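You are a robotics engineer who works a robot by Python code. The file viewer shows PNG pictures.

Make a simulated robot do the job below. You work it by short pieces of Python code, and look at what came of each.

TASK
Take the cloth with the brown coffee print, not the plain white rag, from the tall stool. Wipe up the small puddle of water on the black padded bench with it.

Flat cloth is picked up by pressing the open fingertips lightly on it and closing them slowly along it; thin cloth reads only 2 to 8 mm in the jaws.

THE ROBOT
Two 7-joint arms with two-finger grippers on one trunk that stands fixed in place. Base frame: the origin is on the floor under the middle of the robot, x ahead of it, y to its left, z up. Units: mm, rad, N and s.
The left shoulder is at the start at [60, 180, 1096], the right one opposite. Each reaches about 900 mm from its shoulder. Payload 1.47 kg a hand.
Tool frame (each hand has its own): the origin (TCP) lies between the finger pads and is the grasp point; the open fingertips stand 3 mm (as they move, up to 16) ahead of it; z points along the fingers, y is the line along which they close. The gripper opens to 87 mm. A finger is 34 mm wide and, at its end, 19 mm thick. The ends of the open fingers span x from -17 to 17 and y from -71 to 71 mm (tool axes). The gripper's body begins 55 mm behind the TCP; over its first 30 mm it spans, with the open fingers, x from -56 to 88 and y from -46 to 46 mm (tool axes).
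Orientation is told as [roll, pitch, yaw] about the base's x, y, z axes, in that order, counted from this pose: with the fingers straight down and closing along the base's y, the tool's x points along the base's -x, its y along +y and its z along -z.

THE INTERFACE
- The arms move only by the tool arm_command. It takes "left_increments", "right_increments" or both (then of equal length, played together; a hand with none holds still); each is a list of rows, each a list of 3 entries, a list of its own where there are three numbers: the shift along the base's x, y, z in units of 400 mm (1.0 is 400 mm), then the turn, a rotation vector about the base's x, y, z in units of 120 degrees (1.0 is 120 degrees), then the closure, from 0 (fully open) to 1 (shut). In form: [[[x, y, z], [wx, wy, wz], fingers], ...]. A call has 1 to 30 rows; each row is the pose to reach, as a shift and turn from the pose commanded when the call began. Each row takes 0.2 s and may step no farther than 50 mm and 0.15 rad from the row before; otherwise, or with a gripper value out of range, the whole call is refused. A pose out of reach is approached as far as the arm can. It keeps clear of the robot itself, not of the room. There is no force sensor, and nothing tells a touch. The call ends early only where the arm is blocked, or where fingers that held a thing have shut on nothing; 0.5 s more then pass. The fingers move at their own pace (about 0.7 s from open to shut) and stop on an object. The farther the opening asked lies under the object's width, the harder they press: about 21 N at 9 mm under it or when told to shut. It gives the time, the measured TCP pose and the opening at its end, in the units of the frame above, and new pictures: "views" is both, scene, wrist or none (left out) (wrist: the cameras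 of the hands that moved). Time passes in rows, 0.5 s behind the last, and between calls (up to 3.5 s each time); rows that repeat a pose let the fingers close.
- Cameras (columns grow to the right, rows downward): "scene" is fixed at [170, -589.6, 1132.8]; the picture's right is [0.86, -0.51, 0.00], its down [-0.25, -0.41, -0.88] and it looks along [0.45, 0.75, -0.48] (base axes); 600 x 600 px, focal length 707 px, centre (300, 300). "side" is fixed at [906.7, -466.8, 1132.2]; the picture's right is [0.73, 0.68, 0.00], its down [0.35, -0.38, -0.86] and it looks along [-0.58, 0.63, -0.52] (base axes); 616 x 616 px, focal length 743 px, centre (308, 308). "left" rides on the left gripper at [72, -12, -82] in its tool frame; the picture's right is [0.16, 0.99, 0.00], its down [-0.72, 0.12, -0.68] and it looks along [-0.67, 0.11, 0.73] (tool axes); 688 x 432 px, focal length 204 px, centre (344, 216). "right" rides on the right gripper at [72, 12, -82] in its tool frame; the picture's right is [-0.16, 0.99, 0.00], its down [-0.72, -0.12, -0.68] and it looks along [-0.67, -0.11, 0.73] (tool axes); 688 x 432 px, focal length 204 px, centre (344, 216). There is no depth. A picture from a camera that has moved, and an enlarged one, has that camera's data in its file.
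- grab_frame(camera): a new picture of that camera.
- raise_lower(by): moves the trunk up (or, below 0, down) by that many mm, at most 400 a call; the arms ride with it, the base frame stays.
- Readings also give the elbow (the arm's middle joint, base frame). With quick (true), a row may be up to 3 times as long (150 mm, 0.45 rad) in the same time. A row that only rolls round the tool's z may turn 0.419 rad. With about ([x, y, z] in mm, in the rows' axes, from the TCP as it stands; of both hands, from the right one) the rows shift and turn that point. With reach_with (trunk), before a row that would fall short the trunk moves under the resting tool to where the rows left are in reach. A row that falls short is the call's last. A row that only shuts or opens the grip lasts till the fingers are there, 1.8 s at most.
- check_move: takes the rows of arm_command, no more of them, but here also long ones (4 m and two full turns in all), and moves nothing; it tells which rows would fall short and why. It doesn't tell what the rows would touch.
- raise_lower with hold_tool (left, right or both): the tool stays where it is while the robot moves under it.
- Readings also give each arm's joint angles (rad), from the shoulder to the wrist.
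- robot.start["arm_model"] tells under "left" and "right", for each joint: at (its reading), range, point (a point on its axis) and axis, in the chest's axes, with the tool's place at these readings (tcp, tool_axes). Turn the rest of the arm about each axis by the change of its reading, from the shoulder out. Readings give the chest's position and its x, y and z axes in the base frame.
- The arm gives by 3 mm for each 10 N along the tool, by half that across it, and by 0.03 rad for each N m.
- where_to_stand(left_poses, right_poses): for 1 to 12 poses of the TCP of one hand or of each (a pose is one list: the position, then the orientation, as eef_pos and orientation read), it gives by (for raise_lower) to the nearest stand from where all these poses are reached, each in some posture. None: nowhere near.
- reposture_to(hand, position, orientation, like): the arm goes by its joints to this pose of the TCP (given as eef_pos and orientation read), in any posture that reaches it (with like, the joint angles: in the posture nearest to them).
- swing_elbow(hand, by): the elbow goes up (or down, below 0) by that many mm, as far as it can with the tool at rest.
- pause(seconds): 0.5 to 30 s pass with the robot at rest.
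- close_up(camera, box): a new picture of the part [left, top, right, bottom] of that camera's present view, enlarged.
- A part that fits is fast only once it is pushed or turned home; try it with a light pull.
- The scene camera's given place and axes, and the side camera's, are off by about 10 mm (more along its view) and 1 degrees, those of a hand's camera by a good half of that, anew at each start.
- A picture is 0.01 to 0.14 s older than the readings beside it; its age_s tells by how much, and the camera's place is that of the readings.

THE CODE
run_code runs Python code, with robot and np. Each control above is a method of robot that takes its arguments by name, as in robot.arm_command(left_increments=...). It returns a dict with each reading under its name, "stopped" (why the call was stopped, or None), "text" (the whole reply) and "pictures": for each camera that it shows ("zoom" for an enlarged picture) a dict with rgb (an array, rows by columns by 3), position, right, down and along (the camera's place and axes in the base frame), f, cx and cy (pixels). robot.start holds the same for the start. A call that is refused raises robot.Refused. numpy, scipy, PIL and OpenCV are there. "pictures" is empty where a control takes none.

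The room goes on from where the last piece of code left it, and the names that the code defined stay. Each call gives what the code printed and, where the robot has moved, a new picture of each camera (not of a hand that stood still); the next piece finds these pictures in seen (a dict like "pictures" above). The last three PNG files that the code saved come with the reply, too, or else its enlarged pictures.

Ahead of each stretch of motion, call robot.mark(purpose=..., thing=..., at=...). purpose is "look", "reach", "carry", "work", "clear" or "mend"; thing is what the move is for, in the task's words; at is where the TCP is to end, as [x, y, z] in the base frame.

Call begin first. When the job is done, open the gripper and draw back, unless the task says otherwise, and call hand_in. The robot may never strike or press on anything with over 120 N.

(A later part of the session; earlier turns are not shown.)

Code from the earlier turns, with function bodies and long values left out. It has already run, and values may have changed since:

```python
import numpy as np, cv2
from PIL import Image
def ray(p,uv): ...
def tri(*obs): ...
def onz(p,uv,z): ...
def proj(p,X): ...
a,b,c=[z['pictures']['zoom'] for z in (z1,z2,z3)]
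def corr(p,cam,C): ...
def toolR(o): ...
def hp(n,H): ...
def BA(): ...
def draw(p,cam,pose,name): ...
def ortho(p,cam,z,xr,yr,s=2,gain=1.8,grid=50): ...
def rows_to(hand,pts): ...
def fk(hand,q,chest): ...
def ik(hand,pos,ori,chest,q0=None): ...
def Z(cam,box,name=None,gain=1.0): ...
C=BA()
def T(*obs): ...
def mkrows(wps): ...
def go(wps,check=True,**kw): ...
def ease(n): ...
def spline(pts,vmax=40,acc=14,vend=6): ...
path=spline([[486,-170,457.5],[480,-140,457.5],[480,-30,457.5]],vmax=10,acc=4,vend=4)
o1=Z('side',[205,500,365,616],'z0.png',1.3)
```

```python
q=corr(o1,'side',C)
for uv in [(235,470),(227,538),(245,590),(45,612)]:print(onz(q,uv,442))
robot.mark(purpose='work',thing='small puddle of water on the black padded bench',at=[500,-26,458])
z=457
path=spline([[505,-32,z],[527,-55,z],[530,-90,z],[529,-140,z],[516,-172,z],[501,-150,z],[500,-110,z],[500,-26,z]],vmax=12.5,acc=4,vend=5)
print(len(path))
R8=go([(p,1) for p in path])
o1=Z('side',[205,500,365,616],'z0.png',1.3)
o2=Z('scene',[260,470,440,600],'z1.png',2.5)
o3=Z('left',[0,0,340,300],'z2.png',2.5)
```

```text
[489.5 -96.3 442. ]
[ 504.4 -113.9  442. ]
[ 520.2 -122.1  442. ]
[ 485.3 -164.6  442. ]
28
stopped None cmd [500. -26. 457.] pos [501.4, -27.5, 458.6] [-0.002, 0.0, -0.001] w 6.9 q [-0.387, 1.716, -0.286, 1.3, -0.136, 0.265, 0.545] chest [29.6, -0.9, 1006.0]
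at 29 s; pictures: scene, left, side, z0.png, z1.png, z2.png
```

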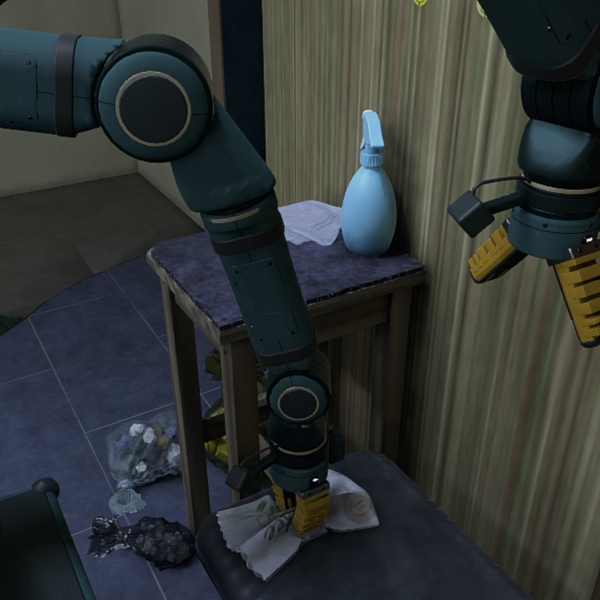

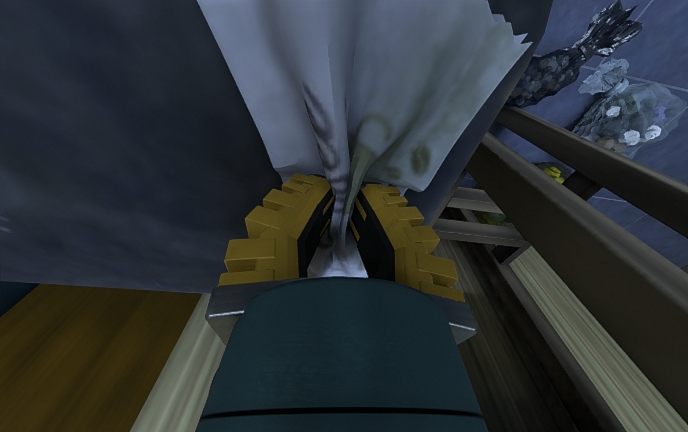

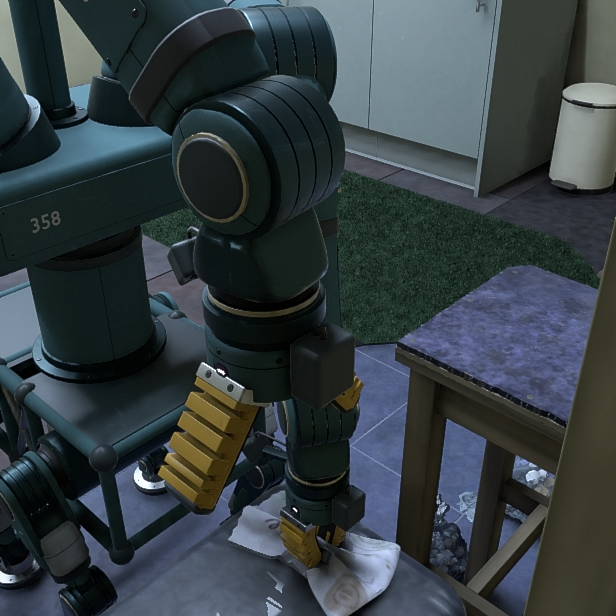

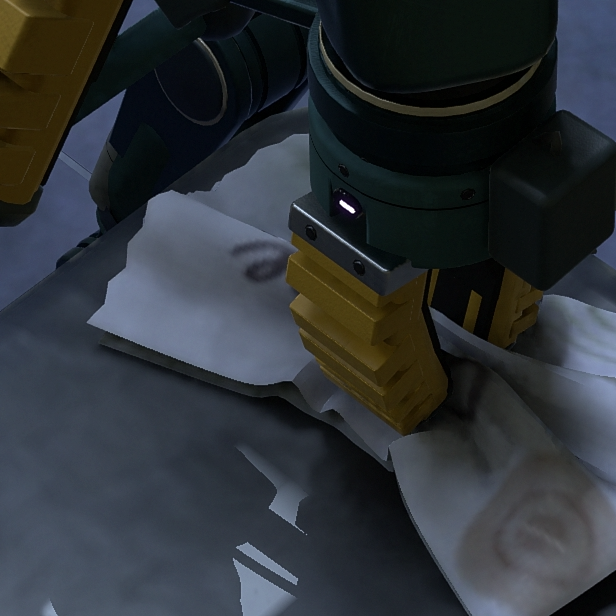

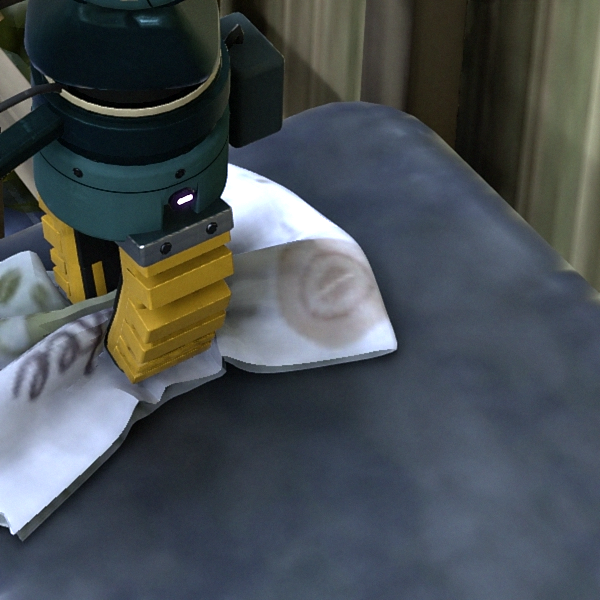

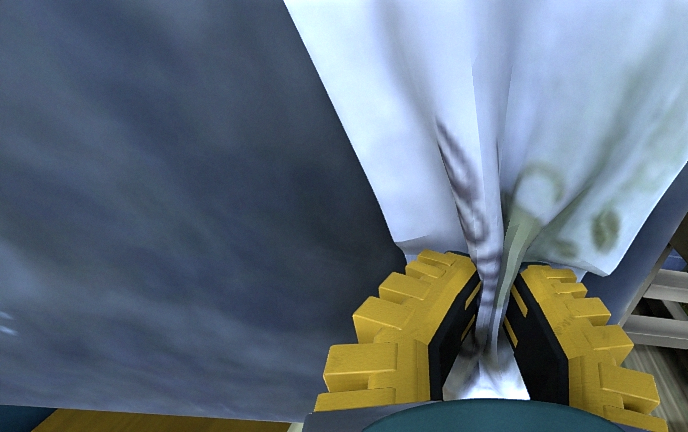

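```python
def val(p,uv,r=3):return p['rgb'][uv[1]-r:uv[1]+r+1,uv[0]-r:uv[0]+r+1].reshape(-1,3).mean(0).round(1)
pts=[(258,598),(225,598),(285,500),(255,500),(49,612),(25,605),(150,280)]
print([val(o1,u,2) for u in pts])
r=robot.pause(seconds=5)
o1b=Z('side',[205,500,365,616],'z0.png',1.3)
print([val(o1b,u,2) for u in pts]);print(r['clock'],r['left_gripper_width'])
```

```text
[array([ 97.6, 110. , 128.2]), array([52.6, 59.5, 70. ]), array([72.4, 81.3, 94.1]), array([32.9, 37.9, 44.4]), array([104.7, 117.7, 136.8]), array([59.8, 67.7, 79.8]), array([ 80.3,  87.8, 105. ])]
[array([ 81.8,  92.2, 107.3]), array([53.5, 60.8, 71.3]), array([60.9, 69. , 79.6]), array([33.4, 38.6, 44.8]), array([ 90.8, 102.1, 118.6]), array([59.8, 67.2, 79.5]), array([ 80.5,  87.7, 104.9])]
34.1 6.9
at 34 s; pictures: scene, side, z0.png
```

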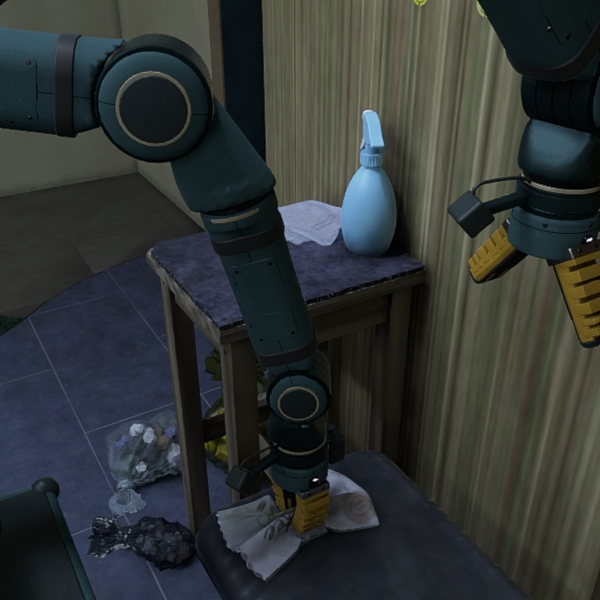

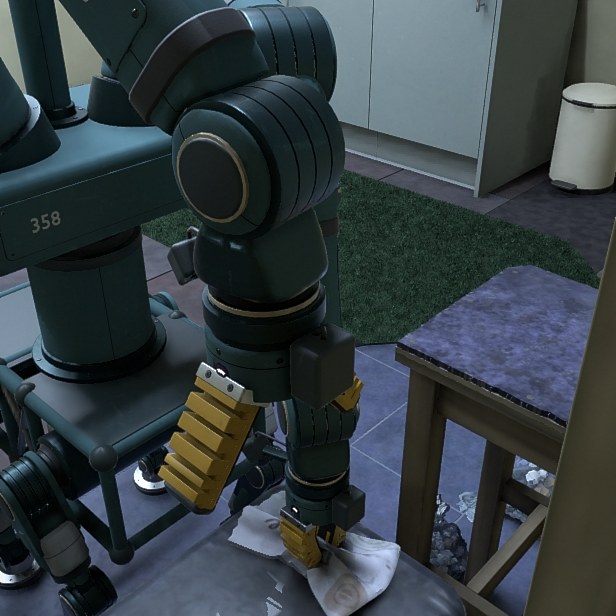

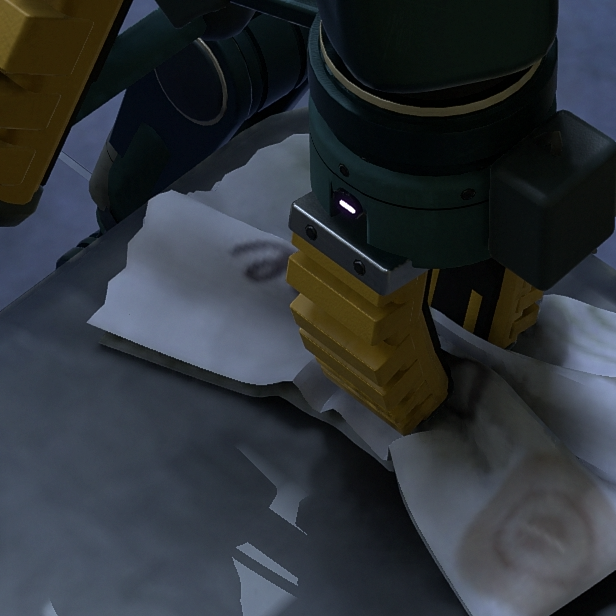

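```python
robot.mark(purpose='carry',thing='cloth with the brown coffee print',at=[572,263,663])
path=spline([[501,-24,530],[504,-14,620],[511,28,722],[532,130,765],[562,236,748],[571,261,705],[572,263,662.5]])
print(len(path));print(path.round())
R9=go([(p,1) for p in path])
n3=Z('scene',[140,170,380,350],'z0.png',1.6)
o1=Z('side',[170,470,400,616],'z1.png',1.5)
o2=Z('scene',[190,430,520,600],'z2.png',2.2)
```

```text
18
[[500. -26. 470.]
 [500. -25. 497.]
 [501. -24. 535.]
 [502. -21. 574.]
 [504. -15. 613.]
 [505.  -7. 652.]
 [508.   7. 688.]
 [511.  27. 721.]
 [517.  59. 744.]
 [524.  94. 759.]
 [533. 132. 765.]
 [542. 170. 763.]
 [553. 207. 757.]
 [564. 242. 743.]
 [570. 259. 715.]
 [572. 262. 690.]
 [572. 263. 672.]
 [572. 263. 662.]]
stopped None cmd [572.  263.  662.5] pos [575.8, 264.0, 664.9] [0.0, -0.002, -0.001] w 8.2 q [0.065, 1.033, -0.258, 1.599, -0.272, 0.468, 0.047] chest [29.4, -1.0, 1005.6]
at 38 s; pictures: scene, left, side, z0.png, z1.png, z2.png
```

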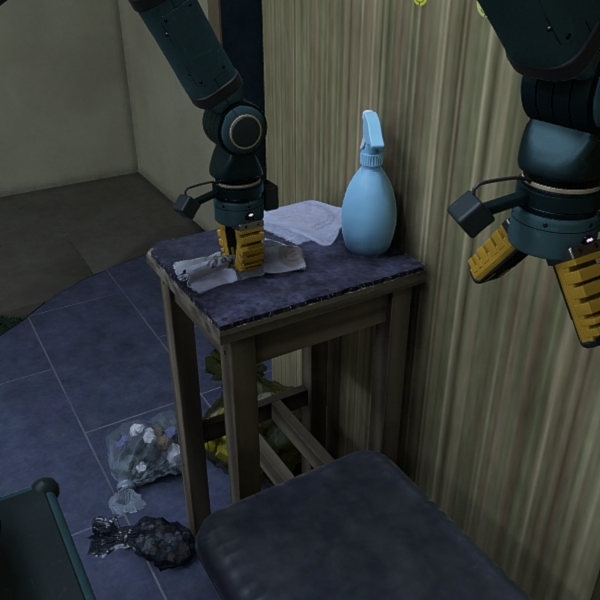

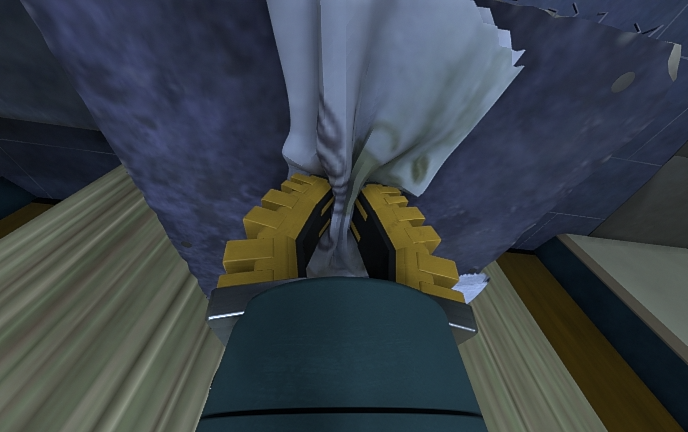

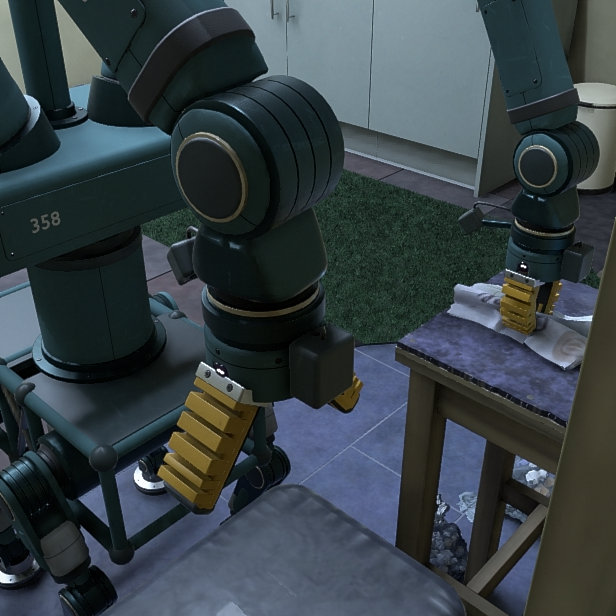

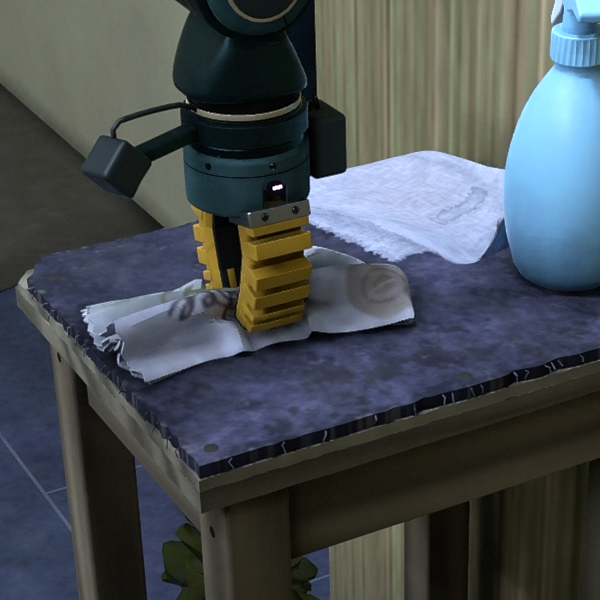

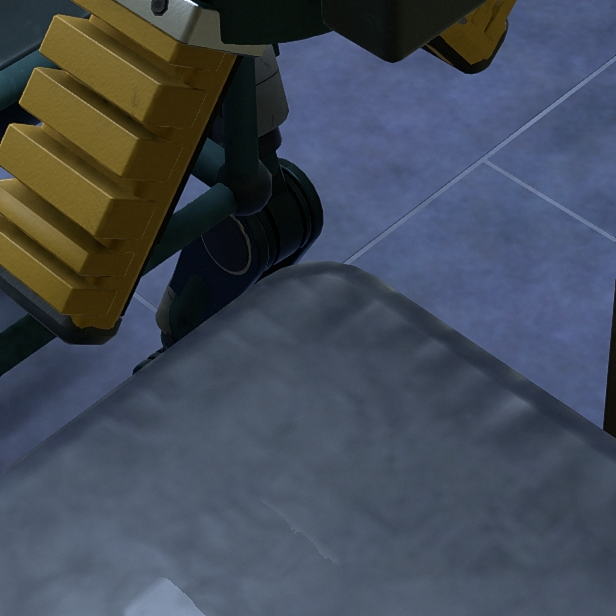

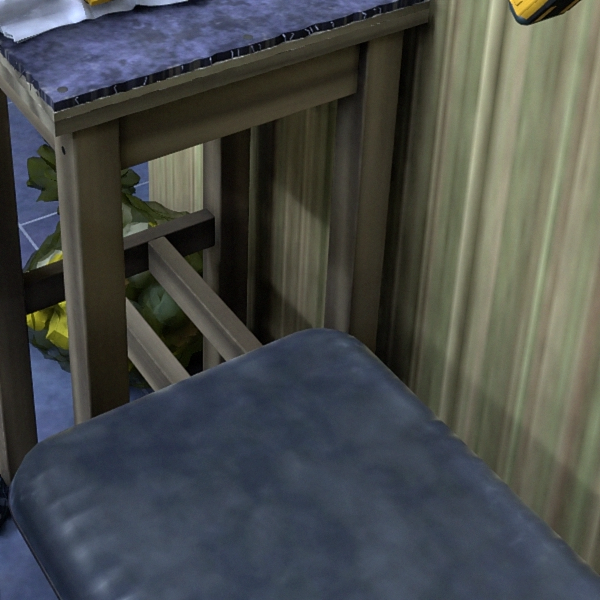

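```python
o1=Z('right',[140,0,320,113],'z0.png',2)
o2=Z('right',[300,0,500,125],'z1.png',2)
o3=Z('scene',[270,490,410,600],'z2.png',2.6)
```

```text
at 38 s; pictures: z0.png, z1.png, z2.png
```

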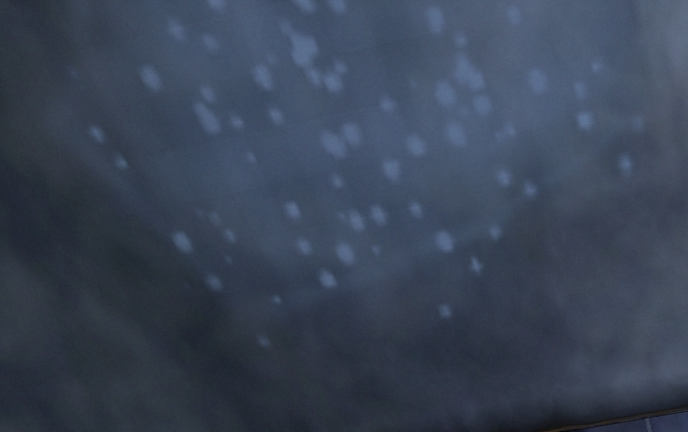

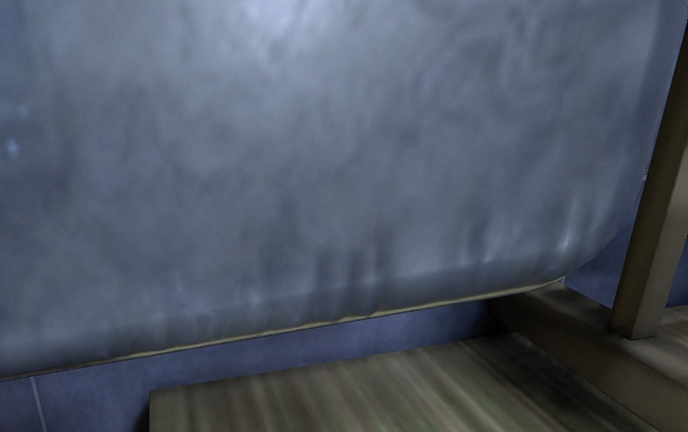

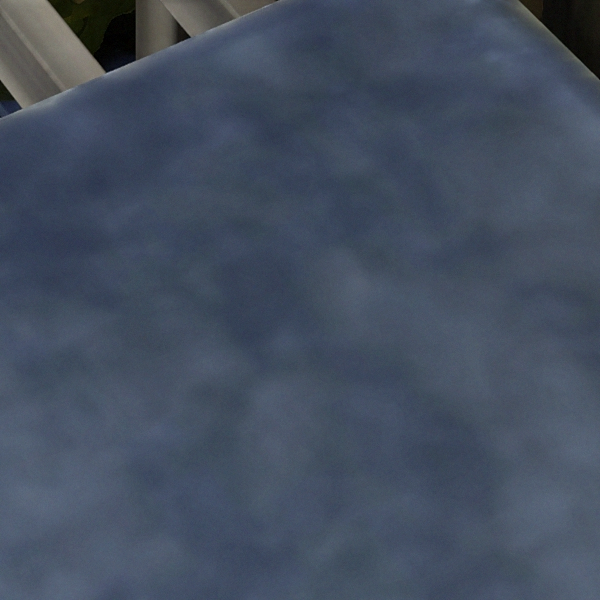

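```python
robot.mark(purpose='clear',thing='cloth with the brown coffee print',at=[535,265,800])
w=[([572,263,663.2],.8),([572,263,663.8],.65),([572,263,664.4],.5),([572,263,665],.35),([572,263,667],.33),([572,263,674],.3),([570,263,692],.2),([564,263,720],0),([554,264,752],0),([543,265,780],0),([537,265,795],0),([535,265,800],0)]
R10=go(w)
n3=Z('scene',[130,170,370,350],'z0.png',1.6)
o1=Z('side',[170,470,400,616],'z1.png',1.5)
dif=np.abs(n3['rgb'].astype(int)-a['rgb'].astype(int)).astype(np.uint8)
Image.fromarray(np.hstack([a['rgb'],n3['rgb']])).save('z2.png')
```

```text
stopped None cmd [535. 265. 800.] pos [534.0, 265.6, 801.0] [-0.002, 0.002, -0.003] w 87.2 q [-0.047, 0.681, -0.293, 1.843, -0.288, 0.597, 0.056] chest [30.2, -0.1, 1005.5]
at 42 s; pictures: scene, left, side, z0.png, z1.png, z2.png
```

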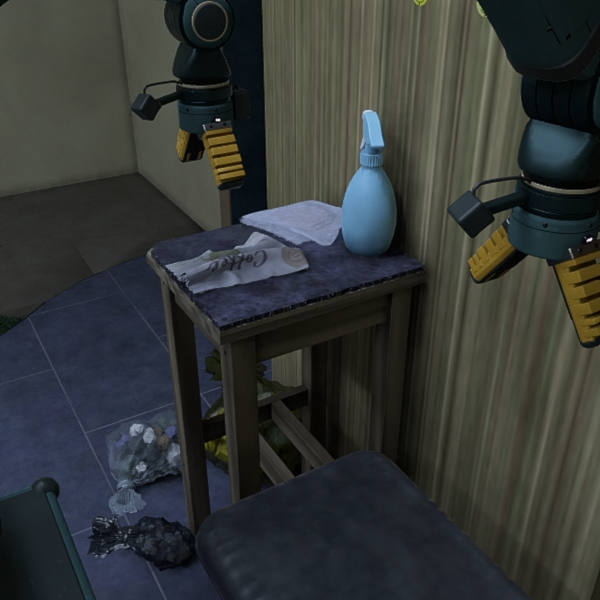

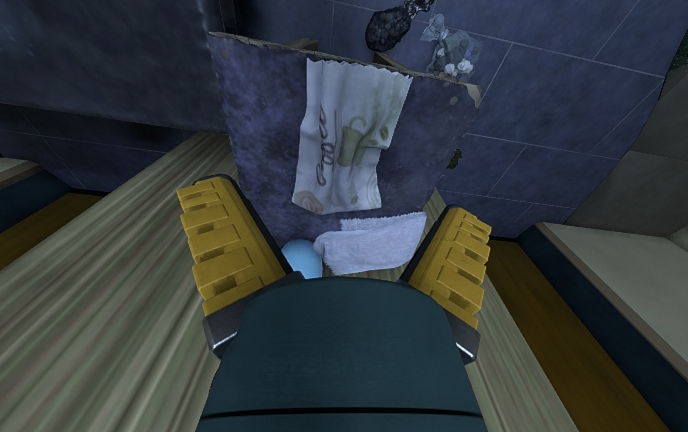

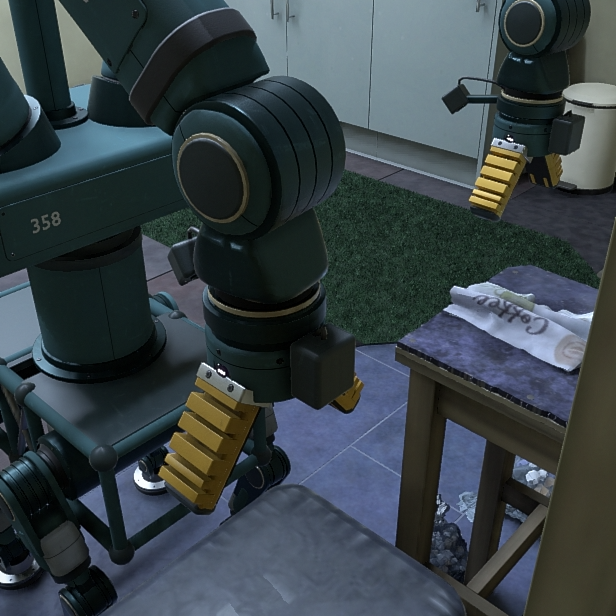

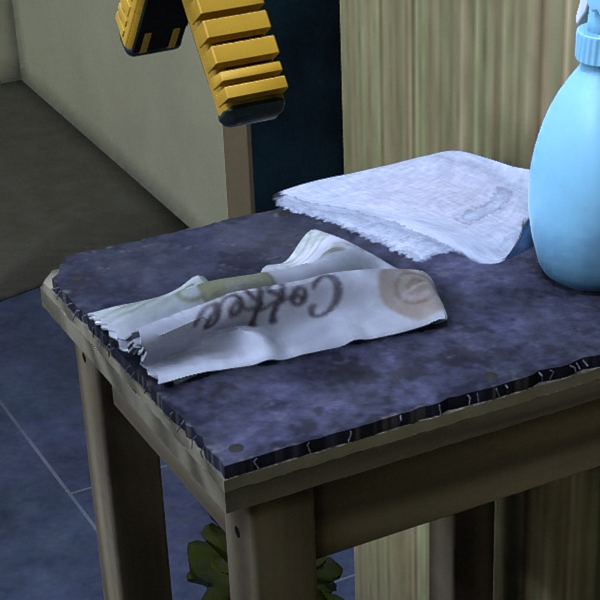

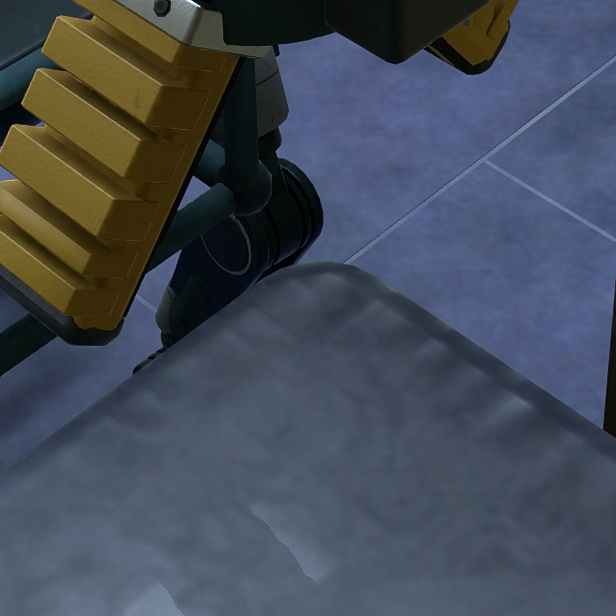

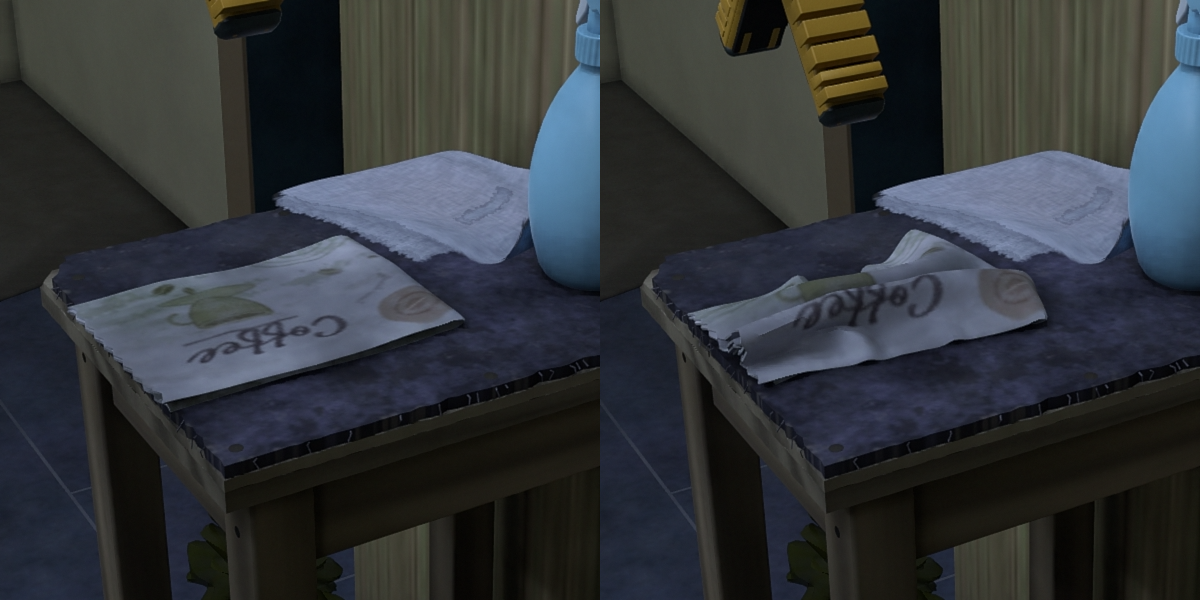

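Request:
hand_in()

```text
Handed in.
```

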